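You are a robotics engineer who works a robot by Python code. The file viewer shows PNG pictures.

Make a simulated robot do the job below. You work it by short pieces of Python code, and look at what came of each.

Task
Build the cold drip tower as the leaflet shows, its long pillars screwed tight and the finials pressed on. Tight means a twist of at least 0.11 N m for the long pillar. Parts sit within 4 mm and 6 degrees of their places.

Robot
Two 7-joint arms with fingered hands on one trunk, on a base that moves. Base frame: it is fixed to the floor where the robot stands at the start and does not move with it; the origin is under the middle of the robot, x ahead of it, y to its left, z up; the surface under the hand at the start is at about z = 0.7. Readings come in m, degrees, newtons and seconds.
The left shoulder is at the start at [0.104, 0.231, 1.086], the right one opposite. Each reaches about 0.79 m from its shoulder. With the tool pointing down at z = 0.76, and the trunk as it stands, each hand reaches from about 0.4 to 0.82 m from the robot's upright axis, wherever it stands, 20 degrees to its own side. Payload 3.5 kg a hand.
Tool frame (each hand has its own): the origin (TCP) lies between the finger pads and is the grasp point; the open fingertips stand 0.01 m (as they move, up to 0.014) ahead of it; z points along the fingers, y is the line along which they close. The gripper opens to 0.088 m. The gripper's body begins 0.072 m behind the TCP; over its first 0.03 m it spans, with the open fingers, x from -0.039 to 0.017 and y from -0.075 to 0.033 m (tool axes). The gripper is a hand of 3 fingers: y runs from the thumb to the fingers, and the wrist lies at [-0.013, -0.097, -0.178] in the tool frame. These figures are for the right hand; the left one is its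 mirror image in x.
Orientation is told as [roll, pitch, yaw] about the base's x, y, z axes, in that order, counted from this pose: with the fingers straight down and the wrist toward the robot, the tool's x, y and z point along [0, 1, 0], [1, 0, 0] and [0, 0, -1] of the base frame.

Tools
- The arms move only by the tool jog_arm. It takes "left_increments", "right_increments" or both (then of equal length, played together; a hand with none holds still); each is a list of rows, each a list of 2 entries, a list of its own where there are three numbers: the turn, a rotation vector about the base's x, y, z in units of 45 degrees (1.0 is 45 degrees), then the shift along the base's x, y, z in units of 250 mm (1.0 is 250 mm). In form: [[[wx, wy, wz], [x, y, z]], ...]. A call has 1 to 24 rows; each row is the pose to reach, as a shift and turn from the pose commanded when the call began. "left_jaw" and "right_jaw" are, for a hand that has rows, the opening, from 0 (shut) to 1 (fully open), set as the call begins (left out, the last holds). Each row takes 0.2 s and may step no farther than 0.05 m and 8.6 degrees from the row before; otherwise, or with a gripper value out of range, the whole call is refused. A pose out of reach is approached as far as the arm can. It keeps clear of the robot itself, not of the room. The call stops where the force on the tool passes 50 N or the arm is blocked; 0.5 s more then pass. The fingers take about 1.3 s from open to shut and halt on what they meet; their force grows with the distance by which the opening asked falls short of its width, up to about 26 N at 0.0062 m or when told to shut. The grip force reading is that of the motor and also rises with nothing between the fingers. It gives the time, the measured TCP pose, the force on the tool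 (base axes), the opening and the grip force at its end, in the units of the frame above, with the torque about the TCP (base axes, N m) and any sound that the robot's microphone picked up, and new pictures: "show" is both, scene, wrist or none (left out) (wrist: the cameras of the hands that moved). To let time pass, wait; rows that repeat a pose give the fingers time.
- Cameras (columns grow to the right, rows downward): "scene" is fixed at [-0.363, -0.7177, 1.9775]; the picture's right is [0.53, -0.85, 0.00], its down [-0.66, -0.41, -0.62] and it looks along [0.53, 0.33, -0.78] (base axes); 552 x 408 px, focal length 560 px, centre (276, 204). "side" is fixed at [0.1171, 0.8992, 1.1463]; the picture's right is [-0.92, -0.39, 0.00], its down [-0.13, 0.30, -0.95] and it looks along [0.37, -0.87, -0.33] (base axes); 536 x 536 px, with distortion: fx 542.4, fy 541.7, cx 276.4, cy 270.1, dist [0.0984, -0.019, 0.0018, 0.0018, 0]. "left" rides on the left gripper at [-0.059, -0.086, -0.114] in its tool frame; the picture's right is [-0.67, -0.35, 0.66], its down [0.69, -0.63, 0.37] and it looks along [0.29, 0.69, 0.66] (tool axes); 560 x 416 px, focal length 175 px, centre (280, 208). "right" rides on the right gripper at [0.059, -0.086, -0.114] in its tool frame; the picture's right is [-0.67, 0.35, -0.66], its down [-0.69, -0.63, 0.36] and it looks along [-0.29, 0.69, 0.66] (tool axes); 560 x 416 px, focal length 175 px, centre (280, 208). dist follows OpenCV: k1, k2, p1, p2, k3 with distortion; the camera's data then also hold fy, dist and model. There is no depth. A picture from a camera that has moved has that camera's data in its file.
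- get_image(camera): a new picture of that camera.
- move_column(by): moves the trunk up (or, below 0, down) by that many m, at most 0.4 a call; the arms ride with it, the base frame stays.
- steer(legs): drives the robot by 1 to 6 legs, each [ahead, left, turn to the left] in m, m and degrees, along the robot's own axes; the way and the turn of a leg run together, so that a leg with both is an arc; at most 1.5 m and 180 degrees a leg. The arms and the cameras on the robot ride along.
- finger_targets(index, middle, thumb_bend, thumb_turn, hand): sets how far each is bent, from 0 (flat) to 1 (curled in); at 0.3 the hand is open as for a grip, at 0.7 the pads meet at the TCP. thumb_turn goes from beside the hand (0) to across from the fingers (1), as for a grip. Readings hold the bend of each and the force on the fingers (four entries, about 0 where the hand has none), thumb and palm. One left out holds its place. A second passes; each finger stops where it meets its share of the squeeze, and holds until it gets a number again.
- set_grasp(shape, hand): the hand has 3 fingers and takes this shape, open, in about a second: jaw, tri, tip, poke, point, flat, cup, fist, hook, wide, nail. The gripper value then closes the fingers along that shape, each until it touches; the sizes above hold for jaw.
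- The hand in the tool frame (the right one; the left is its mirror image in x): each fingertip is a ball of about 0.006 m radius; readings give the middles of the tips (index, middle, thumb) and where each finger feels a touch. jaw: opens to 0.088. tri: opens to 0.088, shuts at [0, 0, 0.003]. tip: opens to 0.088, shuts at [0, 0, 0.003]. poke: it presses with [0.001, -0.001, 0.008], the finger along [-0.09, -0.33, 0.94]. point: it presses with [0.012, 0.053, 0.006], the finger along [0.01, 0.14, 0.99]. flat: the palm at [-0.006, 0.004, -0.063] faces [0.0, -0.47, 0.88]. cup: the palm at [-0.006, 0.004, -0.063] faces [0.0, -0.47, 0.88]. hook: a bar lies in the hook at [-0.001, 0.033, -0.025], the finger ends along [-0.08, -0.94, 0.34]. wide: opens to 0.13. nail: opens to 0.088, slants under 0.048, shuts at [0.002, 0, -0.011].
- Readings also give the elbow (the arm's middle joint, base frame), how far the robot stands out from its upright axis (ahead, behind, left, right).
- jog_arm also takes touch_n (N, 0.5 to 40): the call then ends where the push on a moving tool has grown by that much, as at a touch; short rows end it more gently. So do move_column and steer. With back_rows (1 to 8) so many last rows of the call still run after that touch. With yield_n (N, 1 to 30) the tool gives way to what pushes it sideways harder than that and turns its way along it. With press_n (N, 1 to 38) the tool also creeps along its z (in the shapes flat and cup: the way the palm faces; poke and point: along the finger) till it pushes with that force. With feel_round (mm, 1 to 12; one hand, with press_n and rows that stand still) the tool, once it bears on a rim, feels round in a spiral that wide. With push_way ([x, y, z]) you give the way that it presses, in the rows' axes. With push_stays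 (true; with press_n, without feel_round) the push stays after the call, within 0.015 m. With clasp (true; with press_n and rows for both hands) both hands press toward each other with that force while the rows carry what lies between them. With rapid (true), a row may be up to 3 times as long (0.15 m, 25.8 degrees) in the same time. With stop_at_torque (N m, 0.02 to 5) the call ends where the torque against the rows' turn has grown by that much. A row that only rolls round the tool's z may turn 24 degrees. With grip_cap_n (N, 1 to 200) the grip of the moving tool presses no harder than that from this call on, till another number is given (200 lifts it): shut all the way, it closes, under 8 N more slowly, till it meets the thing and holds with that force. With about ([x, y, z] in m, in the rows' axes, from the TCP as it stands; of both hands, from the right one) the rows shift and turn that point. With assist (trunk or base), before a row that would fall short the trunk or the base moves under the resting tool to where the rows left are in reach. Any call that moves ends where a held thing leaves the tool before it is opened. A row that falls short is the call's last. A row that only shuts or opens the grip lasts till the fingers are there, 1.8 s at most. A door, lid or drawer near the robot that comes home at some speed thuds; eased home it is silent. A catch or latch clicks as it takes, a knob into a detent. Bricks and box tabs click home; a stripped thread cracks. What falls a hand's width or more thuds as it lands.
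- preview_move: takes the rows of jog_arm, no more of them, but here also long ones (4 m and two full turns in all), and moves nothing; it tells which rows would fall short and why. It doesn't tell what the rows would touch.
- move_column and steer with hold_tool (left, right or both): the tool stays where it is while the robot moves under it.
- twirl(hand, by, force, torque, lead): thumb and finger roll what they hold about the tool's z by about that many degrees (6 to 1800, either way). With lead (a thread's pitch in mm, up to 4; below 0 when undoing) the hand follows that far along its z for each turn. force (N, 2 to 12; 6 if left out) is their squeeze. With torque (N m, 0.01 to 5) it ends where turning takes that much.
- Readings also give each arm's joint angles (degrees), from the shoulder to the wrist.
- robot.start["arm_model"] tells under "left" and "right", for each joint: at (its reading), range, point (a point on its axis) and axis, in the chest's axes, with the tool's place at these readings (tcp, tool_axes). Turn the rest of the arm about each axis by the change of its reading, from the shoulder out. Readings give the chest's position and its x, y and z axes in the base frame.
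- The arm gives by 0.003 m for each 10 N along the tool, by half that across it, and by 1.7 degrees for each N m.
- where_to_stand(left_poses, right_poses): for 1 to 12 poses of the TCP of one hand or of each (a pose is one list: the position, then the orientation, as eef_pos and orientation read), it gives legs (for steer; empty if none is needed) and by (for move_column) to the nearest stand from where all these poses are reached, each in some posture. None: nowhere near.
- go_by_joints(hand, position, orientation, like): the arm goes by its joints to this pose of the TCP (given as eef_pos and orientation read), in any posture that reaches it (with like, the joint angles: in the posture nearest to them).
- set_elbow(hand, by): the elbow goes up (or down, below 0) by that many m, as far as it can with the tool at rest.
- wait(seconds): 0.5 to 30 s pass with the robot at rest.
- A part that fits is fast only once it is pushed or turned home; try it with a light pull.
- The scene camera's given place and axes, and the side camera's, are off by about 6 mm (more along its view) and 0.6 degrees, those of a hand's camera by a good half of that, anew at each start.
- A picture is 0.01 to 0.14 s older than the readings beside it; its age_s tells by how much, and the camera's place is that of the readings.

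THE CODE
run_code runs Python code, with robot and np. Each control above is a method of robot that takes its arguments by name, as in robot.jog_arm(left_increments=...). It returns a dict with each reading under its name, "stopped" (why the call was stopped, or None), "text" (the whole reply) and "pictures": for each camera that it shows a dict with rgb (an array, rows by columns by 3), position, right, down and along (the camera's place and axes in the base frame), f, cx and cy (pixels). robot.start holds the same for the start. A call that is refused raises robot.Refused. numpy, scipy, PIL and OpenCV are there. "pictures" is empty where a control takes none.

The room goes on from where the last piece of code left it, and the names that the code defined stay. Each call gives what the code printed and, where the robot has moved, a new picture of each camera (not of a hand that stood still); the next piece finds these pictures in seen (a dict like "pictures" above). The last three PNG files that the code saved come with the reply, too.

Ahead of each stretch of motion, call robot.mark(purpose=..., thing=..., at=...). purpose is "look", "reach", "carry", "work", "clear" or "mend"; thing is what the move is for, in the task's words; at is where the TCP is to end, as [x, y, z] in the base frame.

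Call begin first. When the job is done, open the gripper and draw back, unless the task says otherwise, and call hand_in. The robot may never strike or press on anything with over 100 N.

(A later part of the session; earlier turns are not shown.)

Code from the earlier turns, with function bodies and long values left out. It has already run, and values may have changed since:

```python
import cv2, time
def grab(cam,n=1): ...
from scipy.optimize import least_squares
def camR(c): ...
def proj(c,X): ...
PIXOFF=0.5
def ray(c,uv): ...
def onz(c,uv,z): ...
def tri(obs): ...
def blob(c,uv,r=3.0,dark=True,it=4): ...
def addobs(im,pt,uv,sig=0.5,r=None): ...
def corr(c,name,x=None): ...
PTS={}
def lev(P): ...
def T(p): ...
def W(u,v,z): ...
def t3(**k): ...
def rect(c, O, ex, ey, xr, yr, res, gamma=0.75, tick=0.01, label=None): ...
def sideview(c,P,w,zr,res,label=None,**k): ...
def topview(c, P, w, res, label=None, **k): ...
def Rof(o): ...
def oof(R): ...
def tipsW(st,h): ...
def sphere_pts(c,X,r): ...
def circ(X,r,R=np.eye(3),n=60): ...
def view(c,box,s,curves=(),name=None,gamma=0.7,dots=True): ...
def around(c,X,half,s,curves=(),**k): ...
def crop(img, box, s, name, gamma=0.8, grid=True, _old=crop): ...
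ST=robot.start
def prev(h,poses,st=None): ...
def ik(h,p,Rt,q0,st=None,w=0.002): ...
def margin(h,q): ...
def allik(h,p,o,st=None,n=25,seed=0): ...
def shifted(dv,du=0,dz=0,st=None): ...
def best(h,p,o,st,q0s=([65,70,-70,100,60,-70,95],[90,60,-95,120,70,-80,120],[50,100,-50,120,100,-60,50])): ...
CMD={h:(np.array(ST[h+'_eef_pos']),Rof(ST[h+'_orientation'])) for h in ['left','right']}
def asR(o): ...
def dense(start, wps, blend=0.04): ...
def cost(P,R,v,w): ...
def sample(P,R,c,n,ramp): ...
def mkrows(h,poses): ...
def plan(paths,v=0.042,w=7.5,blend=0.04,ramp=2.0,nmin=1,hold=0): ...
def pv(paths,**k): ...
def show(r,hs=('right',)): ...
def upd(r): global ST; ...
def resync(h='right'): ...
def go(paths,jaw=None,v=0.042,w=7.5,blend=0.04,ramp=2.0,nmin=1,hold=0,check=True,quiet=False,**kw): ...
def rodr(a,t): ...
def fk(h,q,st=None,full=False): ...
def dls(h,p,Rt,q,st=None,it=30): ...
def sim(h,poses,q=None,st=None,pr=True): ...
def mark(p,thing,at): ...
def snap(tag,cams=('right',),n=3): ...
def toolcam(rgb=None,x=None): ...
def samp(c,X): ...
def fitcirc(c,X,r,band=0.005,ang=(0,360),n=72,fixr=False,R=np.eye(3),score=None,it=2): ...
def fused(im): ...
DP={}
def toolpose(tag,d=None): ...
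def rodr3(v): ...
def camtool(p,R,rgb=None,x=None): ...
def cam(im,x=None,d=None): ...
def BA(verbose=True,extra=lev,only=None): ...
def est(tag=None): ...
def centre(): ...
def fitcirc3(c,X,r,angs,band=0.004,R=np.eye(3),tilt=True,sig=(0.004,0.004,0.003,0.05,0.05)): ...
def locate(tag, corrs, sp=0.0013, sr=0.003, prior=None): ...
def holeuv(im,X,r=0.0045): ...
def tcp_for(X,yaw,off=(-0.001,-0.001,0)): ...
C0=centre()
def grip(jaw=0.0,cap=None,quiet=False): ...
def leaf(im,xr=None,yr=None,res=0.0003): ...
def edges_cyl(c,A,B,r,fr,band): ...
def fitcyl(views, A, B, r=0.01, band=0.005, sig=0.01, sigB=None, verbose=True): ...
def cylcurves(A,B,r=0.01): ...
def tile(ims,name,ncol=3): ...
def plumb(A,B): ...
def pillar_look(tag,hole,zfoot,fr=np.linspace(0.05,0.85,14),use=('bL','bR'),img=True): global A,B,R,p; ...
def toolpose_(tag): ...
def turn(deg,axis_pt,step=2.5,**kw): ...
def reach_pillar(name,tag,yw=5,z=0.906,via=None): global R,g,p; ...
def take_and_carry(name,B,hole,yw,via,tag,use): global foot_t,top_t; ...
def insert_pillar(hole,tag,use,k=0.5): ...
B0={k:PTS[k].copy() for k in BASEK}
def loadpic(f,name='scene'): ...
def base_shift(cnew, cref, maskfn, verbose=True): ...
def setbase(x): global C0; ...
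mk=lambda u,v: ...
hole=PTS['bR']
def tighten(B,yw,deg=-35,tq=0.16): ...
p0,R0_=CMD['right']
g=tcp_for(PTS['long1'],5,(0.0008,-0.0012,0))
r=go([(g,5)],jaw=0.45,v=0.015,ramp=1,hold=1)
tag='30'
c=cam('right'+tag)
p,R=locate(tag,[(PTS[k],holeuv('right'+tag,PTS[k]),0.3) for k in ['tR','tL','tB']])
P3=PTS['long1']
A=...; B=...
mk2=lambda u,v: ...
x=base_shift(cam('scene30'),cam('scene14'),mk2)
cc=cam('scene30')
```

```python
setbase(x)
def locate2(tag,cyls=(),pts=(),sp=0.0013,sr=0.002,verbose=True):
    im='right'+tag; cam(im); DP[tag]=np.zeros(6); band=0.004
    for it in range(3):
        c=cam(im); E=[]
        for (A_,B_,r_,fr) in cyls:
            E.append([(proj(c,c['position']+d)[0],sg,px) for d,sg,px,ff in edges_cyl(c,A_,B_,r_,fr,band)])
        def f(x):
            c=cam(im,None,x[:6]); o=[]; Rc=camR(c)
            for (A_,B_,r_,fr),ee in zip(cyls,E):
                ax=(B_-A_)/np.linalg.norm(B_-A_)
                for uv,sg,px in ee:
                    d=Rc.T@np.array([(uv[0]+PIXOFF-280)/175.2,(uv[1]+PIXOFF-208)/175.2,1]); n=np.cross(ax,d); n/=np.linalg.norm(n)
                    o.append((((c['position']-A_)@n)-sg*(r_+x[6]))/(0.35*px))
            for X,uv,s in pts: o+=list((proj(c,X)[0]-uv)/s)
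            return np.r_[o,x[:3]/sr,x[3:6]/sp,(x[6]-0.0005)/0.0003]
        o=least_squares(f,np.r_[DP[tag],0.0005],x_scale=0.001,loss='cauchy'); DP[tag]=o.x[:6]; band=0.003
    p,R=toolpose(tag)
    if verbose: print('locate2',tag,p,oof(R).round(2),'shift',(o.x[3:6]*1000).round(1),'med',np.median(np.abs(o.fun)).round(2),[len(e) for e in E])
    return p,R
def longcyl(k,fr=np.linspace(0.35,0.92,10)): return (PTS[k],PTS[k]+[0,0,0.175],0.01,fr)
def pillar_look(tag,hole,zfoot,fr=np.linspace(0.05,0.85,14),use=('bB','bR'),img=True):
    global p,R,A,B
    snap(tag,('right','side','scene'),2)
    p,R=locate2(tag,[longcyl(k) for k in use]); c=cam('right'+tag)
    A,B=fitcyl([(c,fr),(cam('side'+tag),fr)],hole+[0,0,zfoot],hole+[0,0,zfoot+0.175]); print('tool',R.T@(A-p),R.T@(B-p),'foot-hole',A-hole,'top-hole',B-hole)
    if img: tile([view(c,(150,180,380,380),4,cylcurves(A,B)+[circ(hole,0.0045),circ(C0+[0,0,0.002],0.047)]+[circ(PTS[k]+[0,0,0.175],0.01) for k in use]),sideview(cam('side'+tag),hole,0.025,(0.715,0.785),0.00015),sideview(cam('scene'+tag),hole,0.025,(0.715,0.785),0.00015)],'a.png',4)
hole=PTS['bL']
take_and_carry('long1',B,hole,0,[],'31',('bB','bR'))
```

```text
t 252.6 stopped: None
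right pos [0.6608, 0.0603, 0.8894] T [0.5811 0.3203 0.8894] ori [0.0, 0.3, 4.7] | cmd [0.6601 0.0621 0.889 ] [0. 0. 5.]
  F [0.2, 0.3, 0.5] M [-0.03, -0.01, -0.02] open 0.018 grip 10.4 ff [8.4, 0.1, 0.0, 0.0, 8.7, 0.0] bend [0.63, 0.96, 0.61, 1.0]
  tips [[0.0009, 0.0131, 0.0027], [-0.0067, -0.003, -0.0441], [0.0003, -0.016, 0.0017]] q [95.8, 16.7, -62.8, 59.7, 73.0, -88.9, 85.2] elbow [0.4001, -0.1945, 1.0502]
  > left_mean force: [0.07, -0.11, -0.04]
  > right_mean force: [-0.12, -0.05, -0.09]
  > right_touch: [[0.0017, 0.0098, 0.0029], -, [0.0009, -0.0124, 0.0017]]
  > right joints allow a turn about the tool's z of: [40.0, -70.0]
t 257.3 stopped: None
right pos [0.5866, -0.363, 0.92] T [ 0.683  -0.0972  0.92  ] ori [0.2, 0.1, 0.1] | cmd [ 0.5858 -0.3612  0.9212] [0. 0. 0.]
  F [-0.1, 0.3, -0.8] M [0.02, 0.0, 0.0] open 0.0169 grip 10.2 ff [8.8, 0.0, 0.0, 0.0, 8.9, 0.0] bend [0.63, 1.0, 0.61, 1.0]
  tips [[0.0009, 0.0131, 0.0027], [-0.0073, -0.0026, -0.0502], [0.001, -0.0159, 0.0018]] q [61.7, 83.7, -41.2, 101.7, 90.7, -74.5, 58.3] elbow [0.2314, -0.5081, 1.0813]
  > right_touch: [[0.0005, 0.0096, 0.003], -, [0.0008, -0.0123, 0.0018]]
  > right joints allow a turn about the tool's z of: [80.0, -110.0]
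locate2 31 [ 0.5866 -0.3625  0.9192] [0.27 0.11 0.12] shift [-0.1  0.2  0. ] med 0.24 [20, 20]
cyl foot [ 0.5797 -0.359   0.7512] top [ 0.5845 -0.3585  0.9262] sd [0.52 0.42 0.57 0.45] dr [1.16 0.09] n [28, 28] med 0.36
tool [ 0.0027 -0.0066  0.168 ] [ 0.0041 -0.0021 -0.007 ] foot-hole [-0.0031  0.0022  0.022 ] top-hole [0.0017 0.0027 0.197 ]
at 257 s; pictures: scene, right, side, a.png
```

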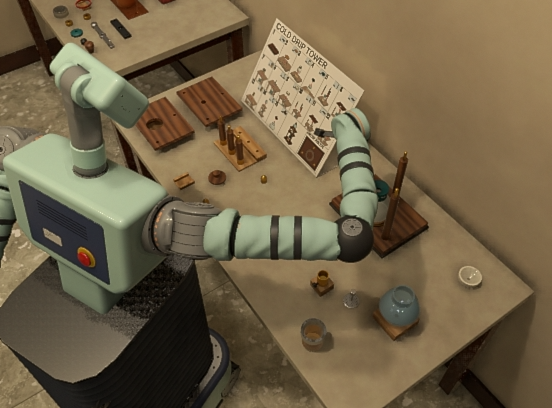

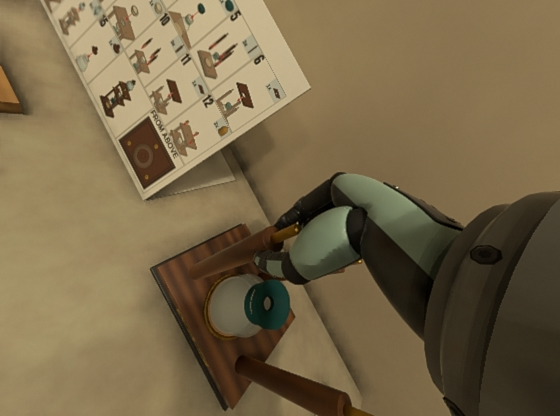

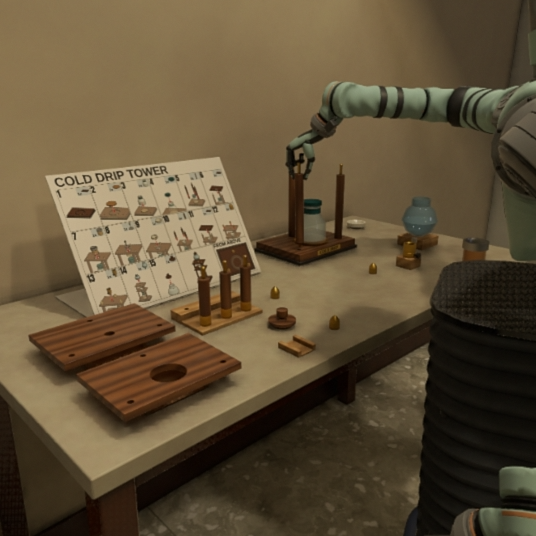

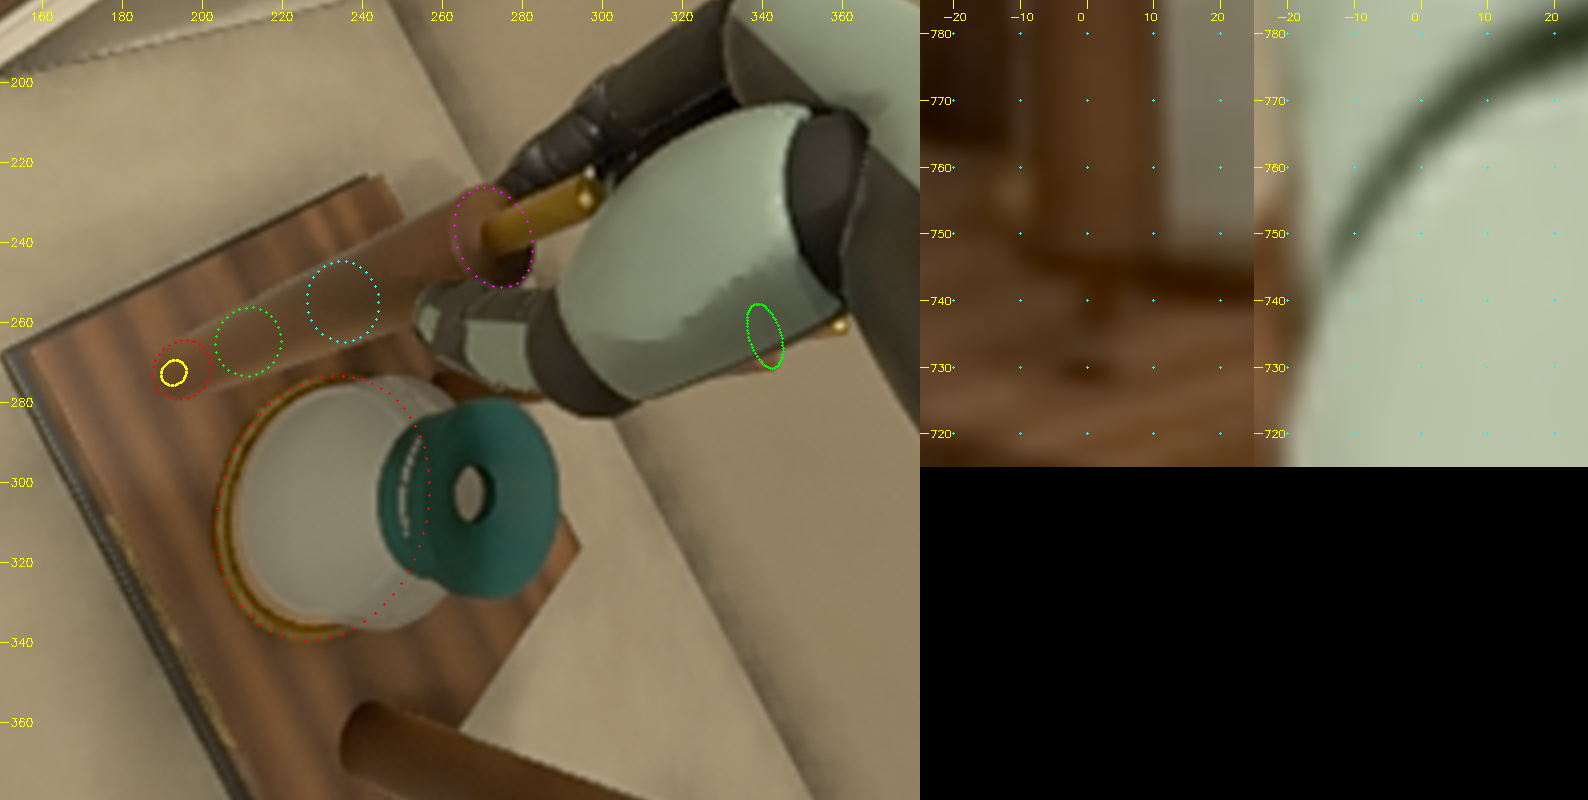

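```python
pc,Rc=CMD['right']; print('cmd-actual',pc-p)
Q=plumb(A,B); pn=np.r_[(hole-Q@(A-p))[:2],hole[2]+0.170+0.0155]
CMD['right']=(0.5*(pc+p),Rc)
r=go([(pn,Q@Rc)],v=0.003,w=0.8,ramp=1,hold=1)
pillar_look('32',hole,ST['right_eef_pos'][2]-0.170-hole[2])
```

```text
cmd-actual [-0.0008  0.0013  0.002 ]
t 258.4 stopped: None
right pos [0.5857, -0.3652, 0.9161] T [ 0.683  -0.0996  0.9161] ori [0.1, -1.3, -0.3] | cmd [ 0.585  -0.3652  0.9147] [ 0.2 -1.6 -0. ]
  F [-0.6, 0.1, -1.7] M [0.0, -0.04, 0.01] open 0.0169 grip 10.1 ff [8.7, 0.1, 0.0, 0.1, 8.9, 0.0] bend [0.63, 1.0, 0.61, 1.0]
  tips [[0.0009, 0.0131, 0.0027], [-0.0073, -0.0026, -0.0502], [0.001, -0.0159, 0.0018]] q [60.0, 84.6, -40.8, 103.0, 88.2, -72.0, 59.0] elbow [0.2243, -0.5118, 1.0815]
  > right_touch: [[0.0014, 0.0096, 0.0034], -, [0.0005, -0.0116, 0.002]]
  > right joints allow a turn about the tool's z of: [80.0, -110.0]
locate2 32 [ 0.5854 -0.3613  0.9159] [ 0.19 -1.36 -0.27] shift [-0.4  4.4  0. ] med 0.33 [20, 20]
cyl foot [ 0.5822 -0.3585  0.7461] top [ 0.581  -0.3558  0.9211] sd [0.62 0.47 0.51 0.38] dr [ 0.99 -0.39] n [28, 27] med 0.42
tool [ 0.0021 -0.0072  0.1697] [ 0.0054 -0.0043 -0.0052] foot-hole [-0.0005  0.0027  0.0169] top-hole [-0.0018  0.0054  0.1919]
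at 258 s; pictures: scene, right, side, a.png
```

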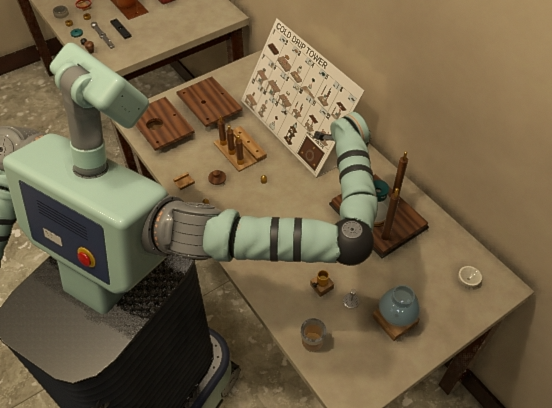

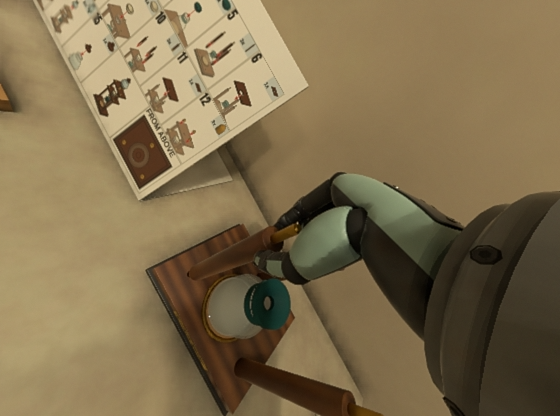

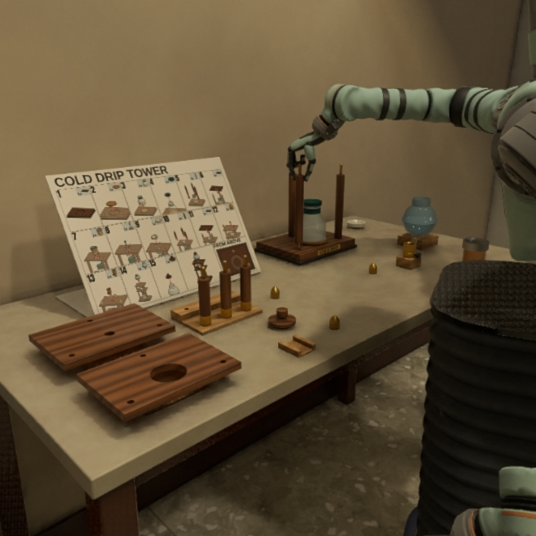

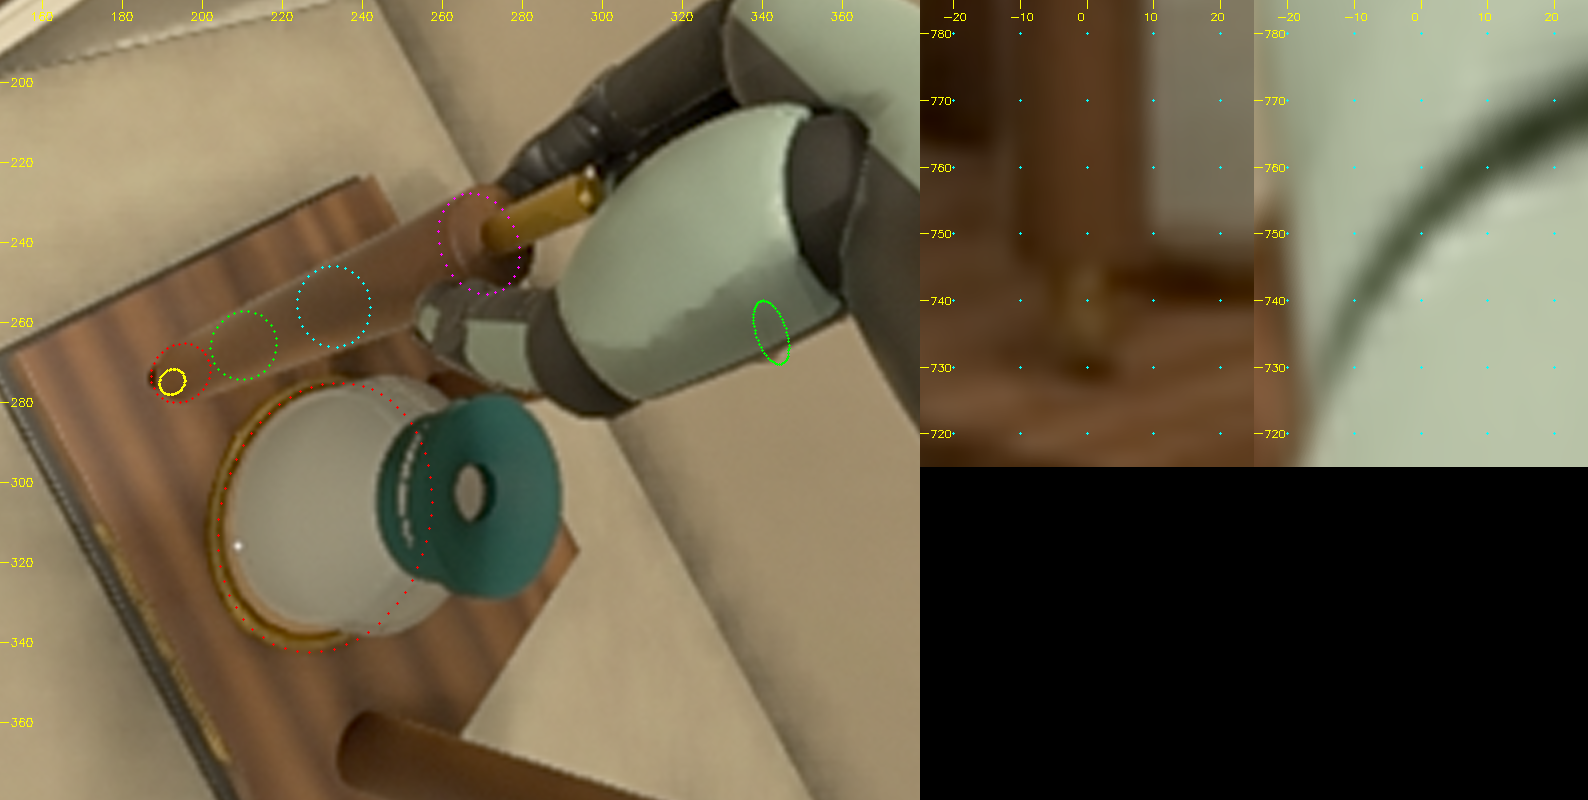

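```python
c=cam('right32')
def corner(c,uv,win=4):
    g=np.asarray(c['rgb'],np.float32).mean(2); q=np.array([[uv]],np.float32)
    cv2.cornerSubPix(g,q,(win,win),(-1,-1),(3,40,0.01)); return q[0,0].astype(float)
cs_=[corner(c,(243.3,223.5),3),corner(c,(294.2,317))]; print(cs_)
p,R=locate2('32',[longcyl('bR',np.linspace(0.1,0.9,10))],[(PTS['bcBL'],np.array([243.3,223.5]),0.5),(PTS['bcBR'],cs_[1],0.4)]); c=cam('right32')
X,rr,pts_,e=fitcirc(c,C0+[0,0,0.002],0.047,band=0.0015,ang=(110,250),fixr=True); print('ring',X-C0,e)
fr=np.linspace(0.05,0.85,14)
A,B=fitcyl([(c,fr),(cam('side32'),fr)],hole+[0,0,0.016],hole+[0,0,0.191],sigB=0.001); print('tool',R.T@(A-p),R.T@(B-p),'foot-hole',A-hole,'top-hole',B-hole)
tile([view(c,(175,210,300,345),6,cylcurves(A,B)+[circ(hole,0.0045),circ(C0+[0,0,0.002],0.047)]),view(c,(178,255,222,295),14,[],gamma=0.5)],'a.png')
```

```text
[array([242.3803, 223.9135]), array([294.7162, 317.4019])]
locate2 32 [ 0.5856 -0.3653  0.9159] [ 0.18 -1.34 -0.25] shift [-0.1  0.3  0. ] med 0.2 [20]
ring [-0.0001 -0.001   0.002 ] 0.00020981059532714647
cyl foot [ 0.5844 -0.3639  0.7452] top [ 0.5828 -0.361   0.9202] sd [0.58 0.43 0.44 0.35] dr [ 1.23 -0.25] n [28, 28] med 0.39
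tool [ 0.0009 -0.0052  0.1707] [ 0.0043 -0.0027 -0.0043] foot-hole [ 0.0017 -0.0026  0.016 ] top-hole [0.0001 0.0002 0.191 ]
at 258 s; pictures: a.png
```

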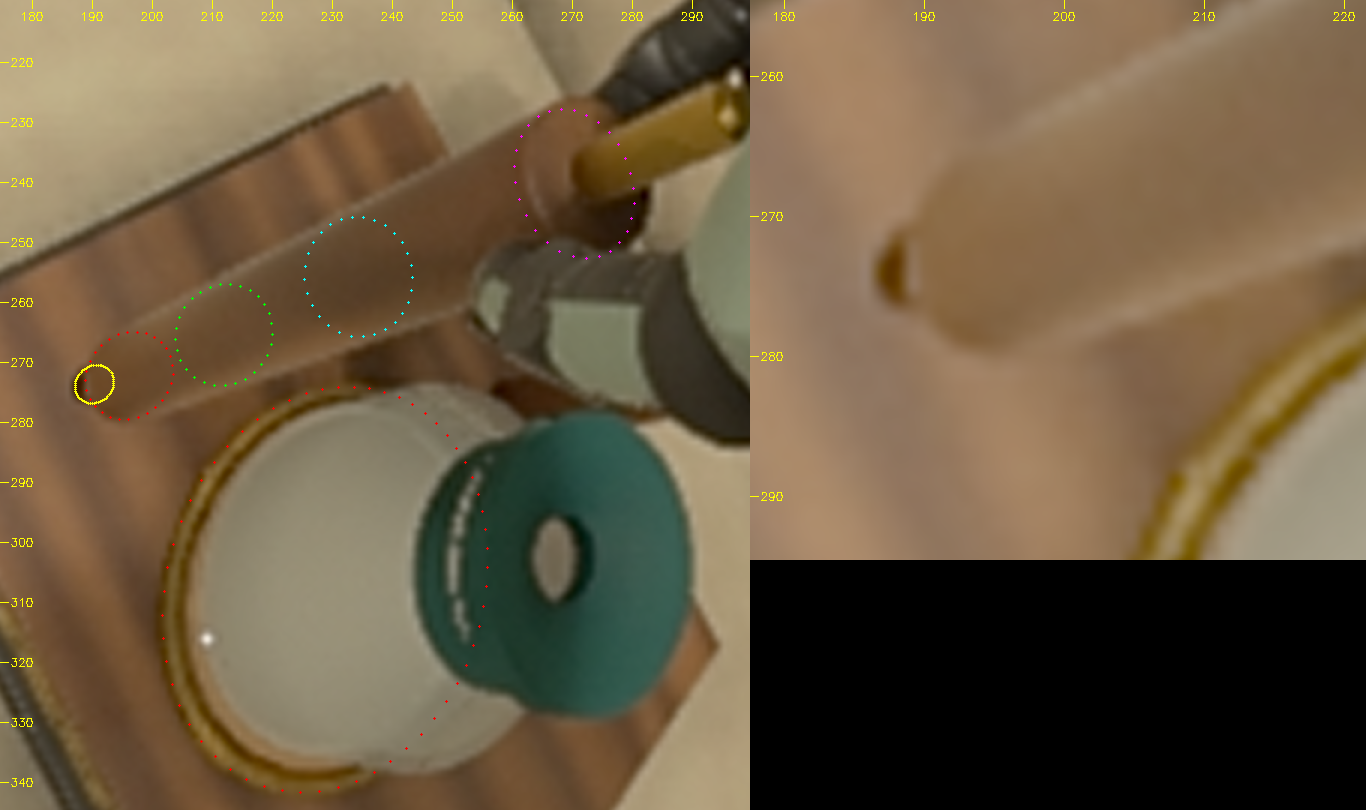

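```python
pc,Rc=CMD['right']; d=np.array([-0.0014,0.0024,0])
r=go([(pc+d+[0,0,0.0005],Rc),(pc+d+[0,0,-0.017],Rc)],v=0.0015,ramp=0,blend=0.0006,touch_n=3.5)
def lookL(tag):
    global p,R,A,B
    snap(tag,('right','side'),2); cam('right'+tag); c=cam('right'+tag)
    p,R=locate2(tag,[longcyl('bR',np.linspace(0.1,0.9,10))],[(PTS['bcBR'],corner(c,proj(c,PTS['bcBR'])[0])-[0.3,0.3],0.5)]); c=cam('right'+tag)
    zf=p[2]-0.1705-hole[2]
    A,B=fitcyl([(c,fr),(cam('side'+tag),fr)],hole+[0,0,zf],hole+[0,0,zf+0.175],sigB=0.002); print('tool',R.T@(A-p),R.T@(B-p),'foot-hole',A-hole,'top-hole',B-hole)
    tile([view(c,(175,210,300,345),4,cylcurves(A,B)+[circ(hole,0.0045),circ(C0+[0,0,0.002],0.047)]),sideview(cam('side'+tag),hole,0.025,(0.715,0.785),0.00015),sideview(cam('side'+tag),hole,0.025,(0.88,0.95),0.00015)],'a.png')
lookL('33')
```

```text
t 260.4 stopped: stopped in row 7 (right hand): the force on the tool changed by as much as was asked; the commanded pose now lies on the row's line, as far along as the tool got
right pos [0.5837, -0.3633, 0.9134] T [ 0.6804 -0.0986  0.9134] ori [0.2, -1.3, -0.3] | cmd [ 0.5837 -0.3633  0.9134] [ 0.2 -1.3 -0.3]
  F [-0.2, 0.0, 1.4] M [-0.03, 0.0, -0.02] open 0.0169 grip 10.3 ff [9.1, 0.0, 0.0, 0.1, 9.2, 0.1] bend [0.63, 1.0, 0.61, 1.0]
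  tips [[0.0009, 0.0131, 0.0027], [-0.0073, -0.0026, -0.0502], [0.0011, -0.0147, 0.0018]] q [59.4, 84.5, -40.9, 103.8, 87.3, -71.6, 59.8] elbow [0.2262, -0.5093, 1.0794]
  > right_touch: [[0.0014, 0.0103, 0.0037], -, [0.0013, -0.0102, 0.0022]]
  > right joints allow a turn about the tool's z of: [80.0, -110.0]
  > stopped in row 7 (right hand): the force on the tool changed by as much as was asked; the commanded pose now lies on the row's line, as far along as the tool got
locate2 33 [ 0.5833 -0.3631  0.9117] [ 0.26 -1.38 -0.27] shift [-0.1 -0.5  0. ] med 0.25 [20]
cyl foot [ 0.5844 -0.3639  0.7412] top [ 0.5831 -0.3602  0.9162] sd [0.48 0.4  0.69 0.5 ] dr [1.52 0.71] n [28, 28] med 0.38
tool [-0.0015 -0.003   0.1705] [ 0.003  -0.0001 -0.0045] foot-hole [ 0.0017 -0.0027  0.012 ] top-hole [0.0004 0.001  0.187 ]
at 260 s; pictures: scene, right, side, a.png
```

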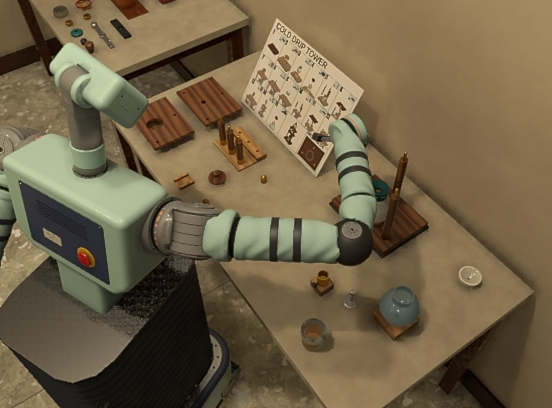

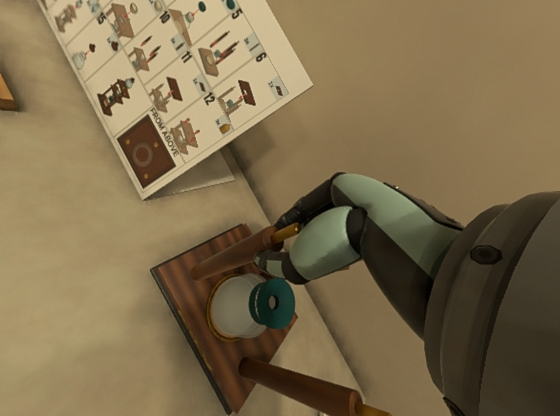

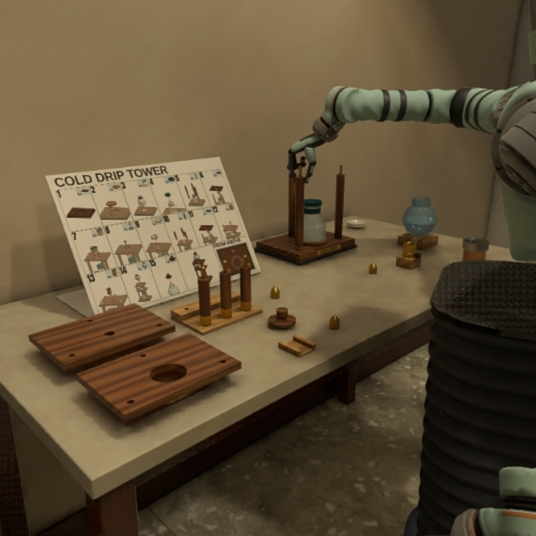

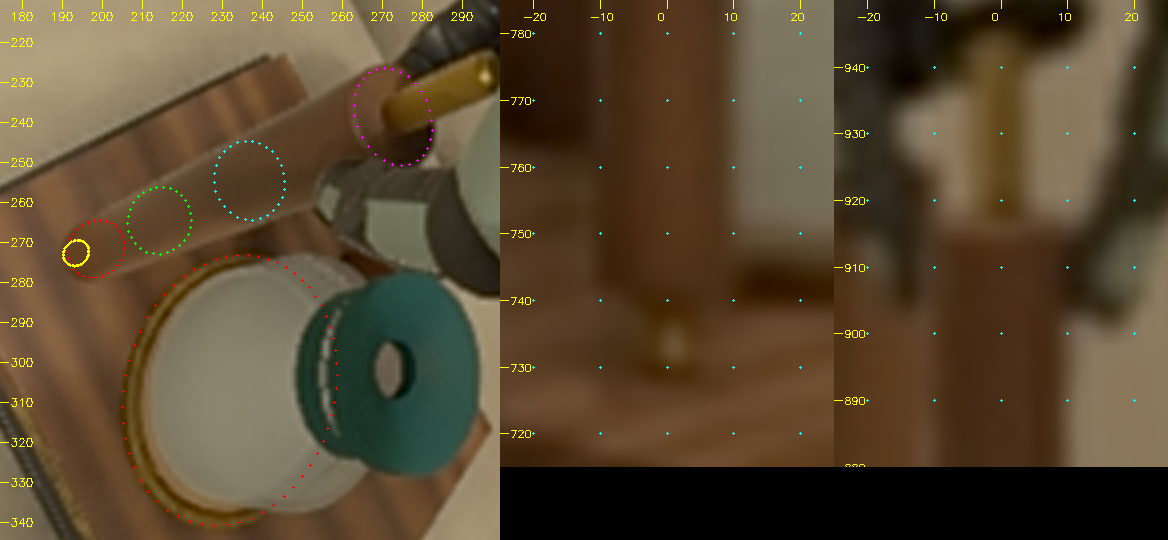

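```python
c=cam('right33')
ang0=np.degrees(np.arctan2(*(c['position']-hole)[[1,0]]))
for t,zf in [('33',0.012),('32',0.0162)]:
    c=cam('right'+t); X,rr,pts_,e=fitcirc(c,hole+[0,-0.001,zf],0.0103,band=0.003,ang=(ang0-85,ang0+85),fixr=True,it=3); print(t,'foot',X-hole,e)
    X2,rr,_,e=fitcirc(c,C0+[0,0,0.002],0.047,band=0.0015,ang=(110,250),fixr=True); print('  ring',X2-C0,e)
    if t=='33': im1=view(c,(178,255,222,295),14,[circ(X,0.0103),pts_,circ(hole,0.0045)],gamma=0.5)
c=cam('right27'); a_=np.degrees(np.arctan2(*(c['position']-PTS['bR'])[[1,0]]))
X,rr,pts_,e=fitcirc(c,PTS['bR']+[0,0,0.003],0.0103,band=0.003,ang=(a_-85,a_+85),fixr=True,it=3); print('27 (in hole) foot',X-PTS['bR'],e)
tile([im1]+[sideview(cam('side'+t),hole,0.02,(0.72,0.76),0.0001,gamma=0.5,tick=0.005) for t in ['30','33']],'a.png')
```

```text
33 foot [-0.     -0.0015  0.012 ] 0.0002035315459394749
  ring [ 0.0017 -0.0002  0.002 ] 0.0007012013054226336
32 foot [ 0.0014 -0.0023  0.0162] 0.00020661130098587055
  ring [-0.0001 -0.001   0.002 ] 0.00020981059532714647
27 (in hole) foot [-0.0003 -0.0004  0.003 ] 0.0001429369262894607
at 260 s; pictures: a.png
```

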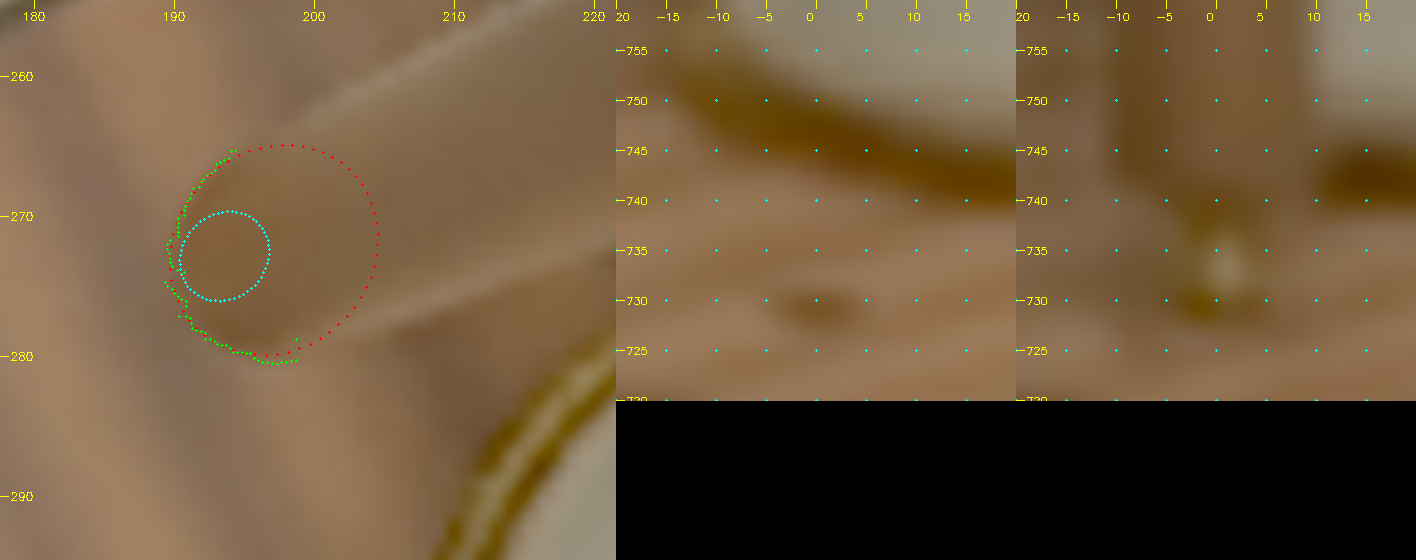

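```python
pc,Rc=CMD['right']; d=np.array([0.0007,0.0014,0])
r=go([(pc+[0,0,0.002],Rc),(pc+d+[0,0,0.002],Rc),(pc+d+[0,0,-0.014],Rc)],v=0.0015,ramp=0,blend=0.0006,touch_n=3.5)
lookL('34')
c=cam('right34'); X,rr,pts_,e=fitcirc(c,hole+[0,0,p[2]-0.1705-hole[2]],0.0103,band=0.003,ang=(ang0-85,ang0+85),fixr=True,it=3); print('foot',X-hole,e)
```

```text
t 263.1 stopped: stopped in row 11 (right hand): the force on the tool changed by as much as was asked; the commanded pose now lies on the row's line, as far along as the tool got
right pos [0.5846, -0.3641, 0.9023] T [ 0.6816 -0.099   0.9023] ori [0.1, -1.3, -0.5] | cmd [ 0.5846 -0.3641  0.9023] [ 0.1 -1.3 -0.5]
  F [-1.4, -3.3, -0.8] M [0.0, -0.02, 0.0] open 0.0169 grip 10.3 ff [8.3, 0.0, 0.0, 0.0, 10.3, 0.0] bend [0.64, 1.0, 0.61, 1.0]
  tips [[0.0015, 0.0124, 0.0023], [-0.0073, -0.0026, -0.0502], [-0.0011, -0.0158, 0.0022]] q [58.9, 83.7, -41.2, 103.4, 86.0, -71.1, 59.9] elbow [0.2279, -0.5085, 1.0721]
  > right_touch: [[0.0004, 0.0085, 0.002], -, [0.0008, -0.0119, 0.002]]
  > right joints allow a turn about the tool's z of: [80.0, -110.0]
  > stopped in row 11 (right hand): the force on the tool changed by as much as was asked; the commanded pose now lies on the row's line, as far along as the tool got
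locate2 34 [ 0.585  -0.364   0.9026] [ 0.14 -1.36 -0.4 ] shift [ 0.1 -0.1 -0.2] med 0.2 [20]
cyl foot [ 0.5851 -0.3632  0.7321] top [ 0.5836 -0.3616  0.9071] sd [0.54 0.43 0.69 0.51] dr [1.51 1.03] n [28, 28] med 0.37
tool [ 0.0004 -0.0039  0.1705] [ 0.0024 -0.0012 -0.0045] foot-hole [ 0.0023 -0.002   0.0029] top-hole [ 0.0009 -0.0004  0.1779]
foot [-0.0001 -0.0004  0.0029] 0.00013906186877127562
at 263 s; pictures: scene, right, side, a.png
```

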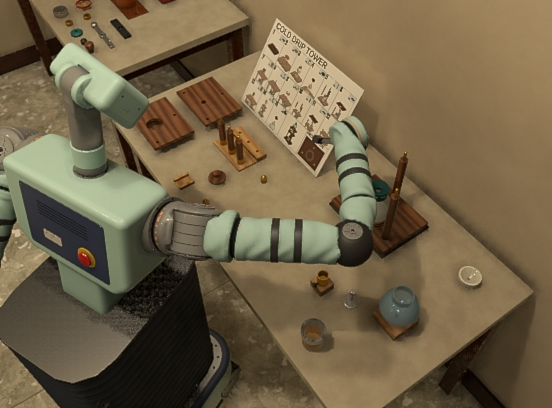

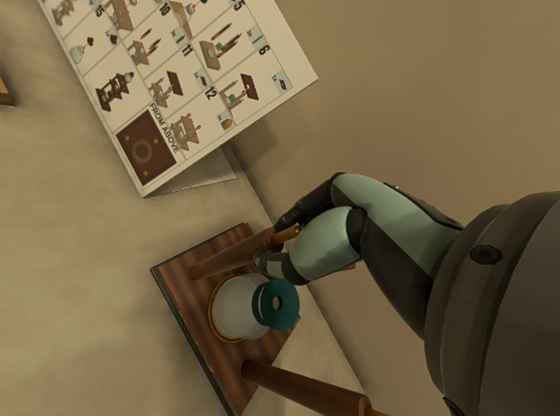

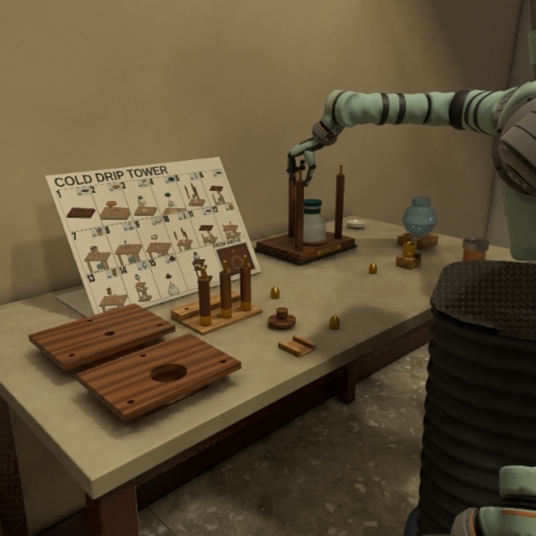

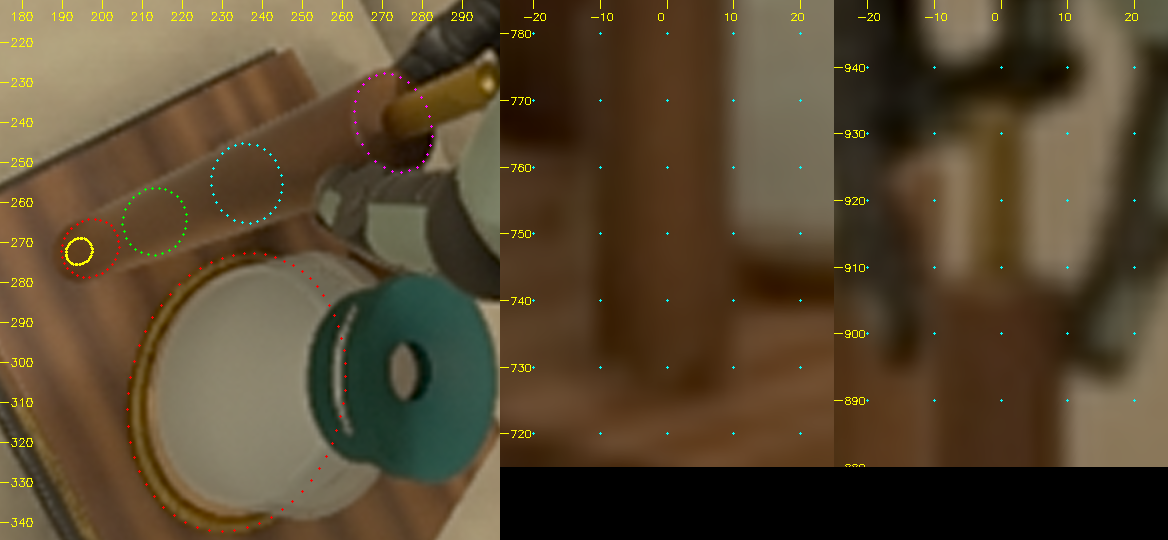

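```python
mark('work','long pillar',p-[0,0,0.003])
r=upd(robot.twirl(hand='right',by=900,force=8,lead=1.25)); show(r)
lookL('35')
```

```text
t 322.1 stopped: None
right pos [0.5785, -0.3621, 0.8994] T [ 0.6752 -0.0996  0.8994] ori [0.8, -1.8, -26.3] | cmd [ 0.5846 -0.3641  0.9023] [ 0.1 -1.3 -0.5]
  F [-1.3, -1.0, 0.7] M [-0.01, 0.0, 0.04] open 0.0248 grip 0.0 ff [0.6, 0.0, 0.1, 0.1, 0.0, 0.1] bend [0.57, 0.98, 0.59, 1.0]
  tips [[0.0011, 0.0185, 0.0046], [-0.007, -0.0032, -0.0459], [-0.002, -0.0197, 0.0027]] q [63.4, 80.3, -45.6, 108.0, 80.2, -92.4, 100.0] elbow [0.2495, -0.4991, 1.0688]
  > left_mean force: [0.05, -0.02, -0.07]
  > right_mean force: [0.0, -0.81, -0.05]
  > right_touch: [[0.0001, 0.0136, 0.0035], -, -]
  > fingers rolled: 900.0
  > strokes: 23
locate2 35 [ 0.579  -0.3616  0.8996] [  0.9   -1.79 -26.32] shift [-0.6 -0.3  0.2] med 0.19 [20]
cyl foot [ 0.5826 -0.3591  0.7291] top [ 0.5788 -0.3545  0.9041] sd [0.76 1.27 1.04 1.62] dr [0.25 0.03] n [28, 28] med 0.58
tool [ 0.0011 -0.0032  0.1705] [ 0.0063 -0.0032 -0.0045] foot-hole [-0.0001  0.0021 -0.0001] top-hole [-0.0039  0.0067  0.1749]
at 322 s; pictures: scene, right, side, a.png
```

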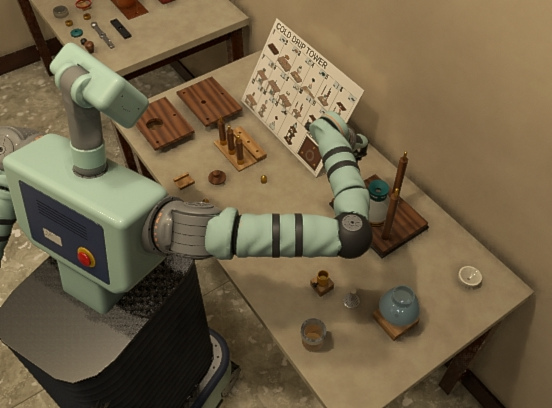

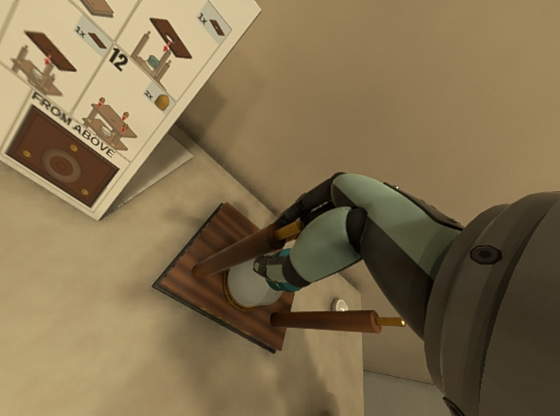

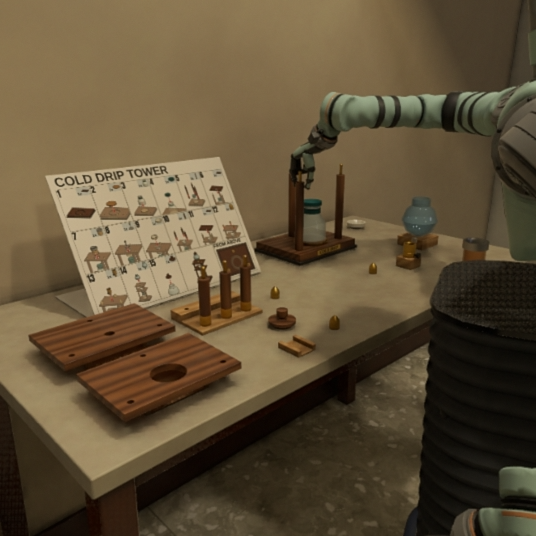

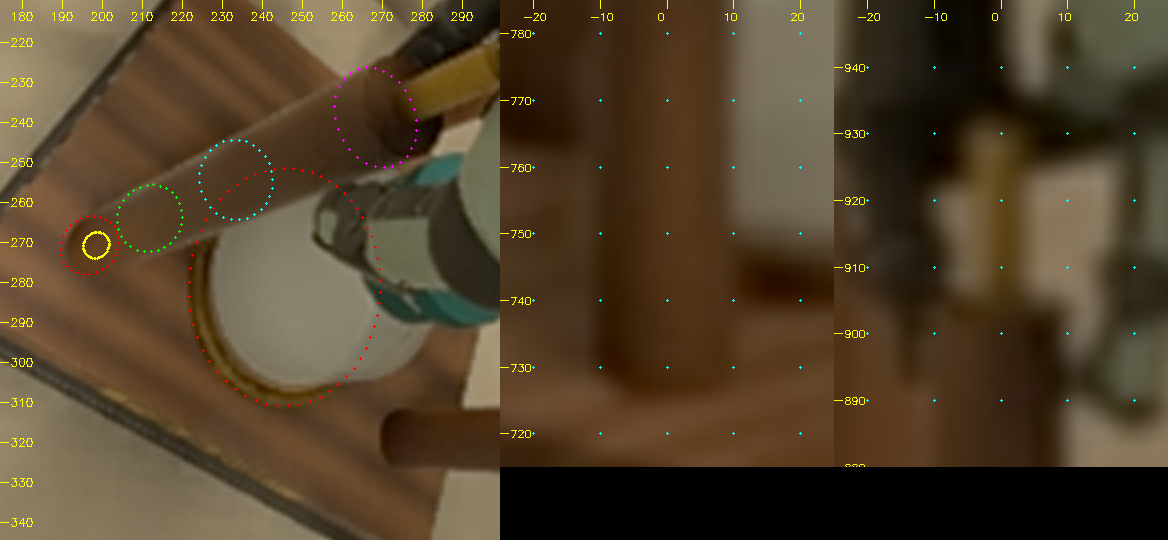

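```python
CMD['right']=(p,R)
g=tcp_for(hole,15,(-0.0015,-0.002,0)); g[2]=0.935
mark('reach','long pillar',[g[0],g[1],0.893])
r=go([(np.r_[p[:2]+[0.002,-0.001],0.903],R,0.003),(np.r_[g[:2],0.925],-10,0.01),(g,15)],jaw=0.5,v=0.012,w=6,ramp=1.5,quiet=True)
r=upd(robot.set_grasp(shape='jaw',hand='right')); show(r)
snap('36',('right','side','scene'),2); c=cam('right36')
p,R=locate2('36',[longcyl('bR',np.linspace(0.1,0.8,10)),longcyl('bL',np.linspace(0.1,0.9,10))]); c=cam('right36')
X,rr,pts_,e=fitcirc(c,hole+[0,0,0.1753],0.0102,band=0.002,ang=(0,360),fixr=True); print(X-hole,e,R.T@(X-p))
view(c,(150,200,330,416),4,[circ(X,0.0102),circ(hole,0.01),circ(PTS['bR'],0.01),circ(C0+[0,0,0.002],0.047)],name='a.png')
```

```text
t 325.3 stopped: None
right pos [0.5836, -0.3579, 0.9362] T [ 0.6782 -0.0937  0.9362] ori [0.0, 0.0, 14.8] | cmd [ 0.5843 -0.3592  0.935 ] [ 0.  0. 15.]
  F [-0.3, -0.8, 0.8] M [-0.03, 0.0, -0.02] open 0.0833 grip 0.0 ff [0.1, 0.0, 0.0, 0.0, 0.0, 0.1] bend [0.31, 0.36, 0.3, 0.97]
  tips [[0.0053, 0.0488, 0.0016], [-0.0092, 0.043, 0.003], [-0.0002, -0.0505, 0.0]] q [59.5, 83.4, -35.5, 98.5, 101.3, -72.8, 36.5] elbow [0.2297, -0.5102, 1.0771]
locate2 36 [ 0.5836 -0.3575  0.9359] [ 0.12  0.06 14.88] shift [-0.5  0.7 -0. ] med 0.44 [20, 20]
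[-0.0006  0.001   0.1753] 0.0006633869569144307 [-0.0023 -0.002   0.0314]
at 325 s; pictures: scene, right, side, a.png
```

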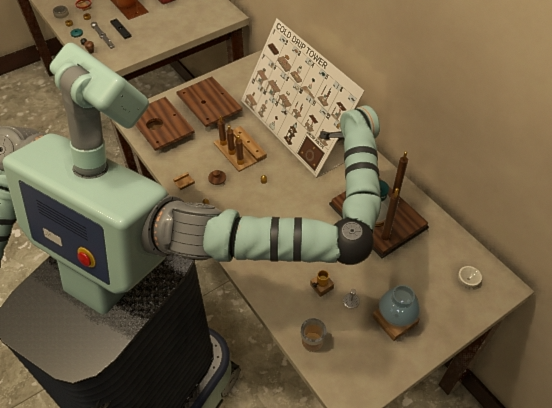

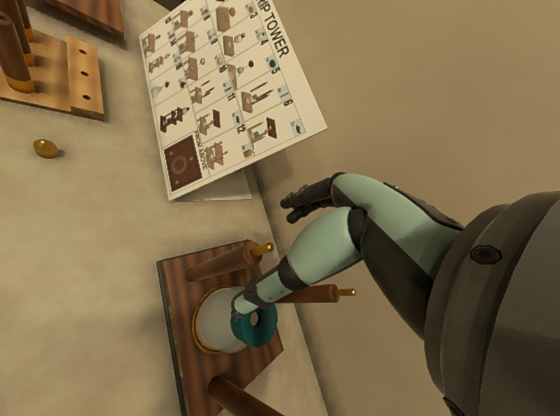

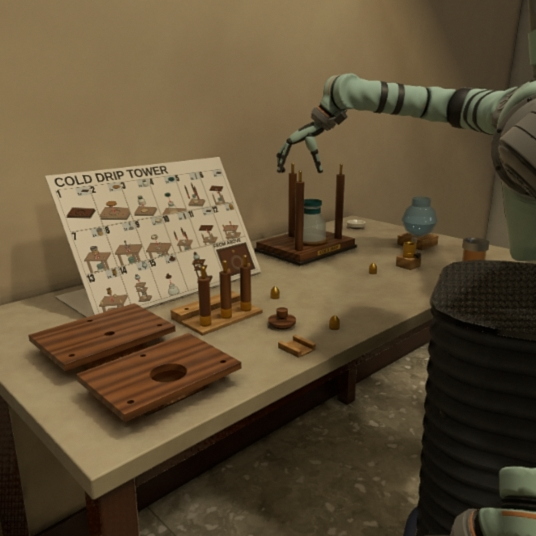

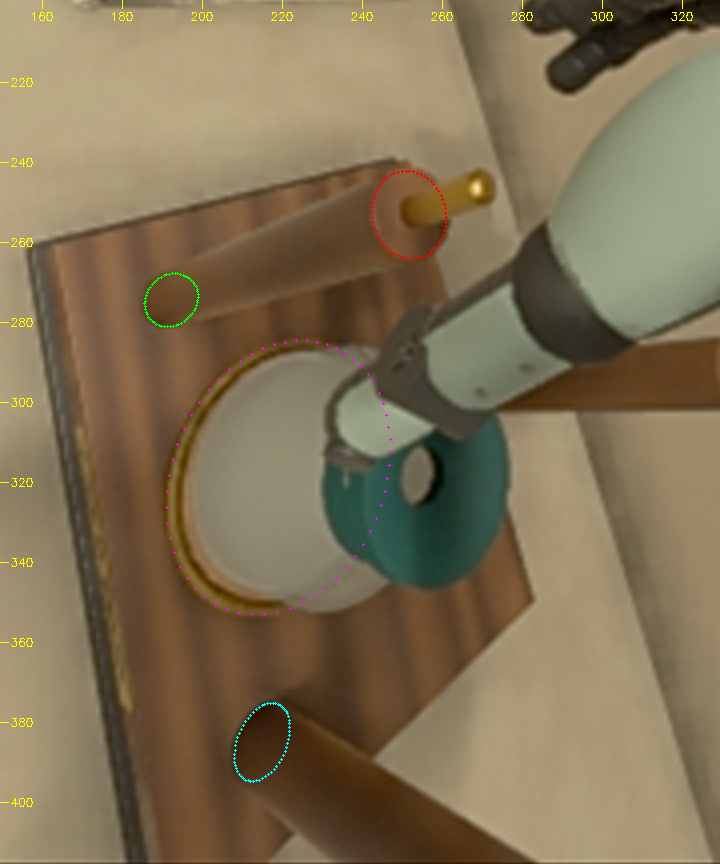

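```python
r=tighten(X+[0.0003,-0.0003,0],15,deg=-45)
```

```text
t 328.7 stopped: None
right pos [0.5841, -0.3599, 0.8925] T [ 0.6794 -0.0954  0.8925] ori [0.0, 0.0, 14.8] | cmd [ 0.5844 -0.3594  0.893 ] [ 0.  0. 15.]
  F [-2.0, 2.2, 0.0] M [-0.02, -0.01, 0.03] open 0.0125 grip 23.7 ff [12.9, 8.4, 0.0, 0.0, 16.8, 0.0] bend [0.66, 0.66, 0.61, 1.0]
  tips [[0.0046, 0.0112, 0.0036], [-0.0091, 0.0107, 0.0021], [-0.0009, -0.0156, 0.0021]] q [54.8, 81.4, -36.3, 98.5, 95.7, -67.2, 35.2] elbow [0.2299, -0.5074, 1.0596]
  > left_mean force: [-0.1, -0.08, 0.12]
  > right_mean force: [-0.24, 0.3, -0.03]
  > right_touch: [[0.003, 0.0077, 0.0037], [-0.0073, 0.0085, 0.0037], [-0.0018, -0.0121, 0.0018]]
  > right joints allow a turn about the tool's z of: [100.0, -100.0]
t 333.6 stopped: stopped in row 12 (right hand): the torque grew by the amount asked; the commanded pose is now the measured one
right pos [0.5851, -0.3603, 0.892] T [ 0.6805 -0.0953  0.892 ] ori [0.1, -0.1, -11.7] | cmd [ 0.5851 -0.3603  0.892 ] [  0.1  -0.1 -11.7]
  F [-1.3, 1.4, 1.6] M [-0.01, 0.02, 0.17] open 0.0102 grip 26.5 ff [25.4, 13.9, 0.1, 0.1, 25.4, 0.0] bend [0.67, 0.66, 0.61, 1.0]
  tips [[0.006, 0.0106, 0.0038], [-0.0091, 0.0107, 0.0021], [0.0, -0.0151, 0.0025]] q [59.5, 80.2, -41.7, 104.4, 81.8, -81.2, 77.3] elbow [0.2414, -0.5032, 1.0637]
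  > right_touch: [[0.0044, 0.0077, 0.0025], [-0.0076, 0.0077, 0.0036], [0.0006, -0.0126, 0.0023]]
  > right joints allow a turn about the tool's z of: [70.0, -130.0]
  > stopped in row 12 (right hand): the torque grew by the amount asked; the commanded pose is now the measured one
at 334 s; pictures: scene, right, side
```

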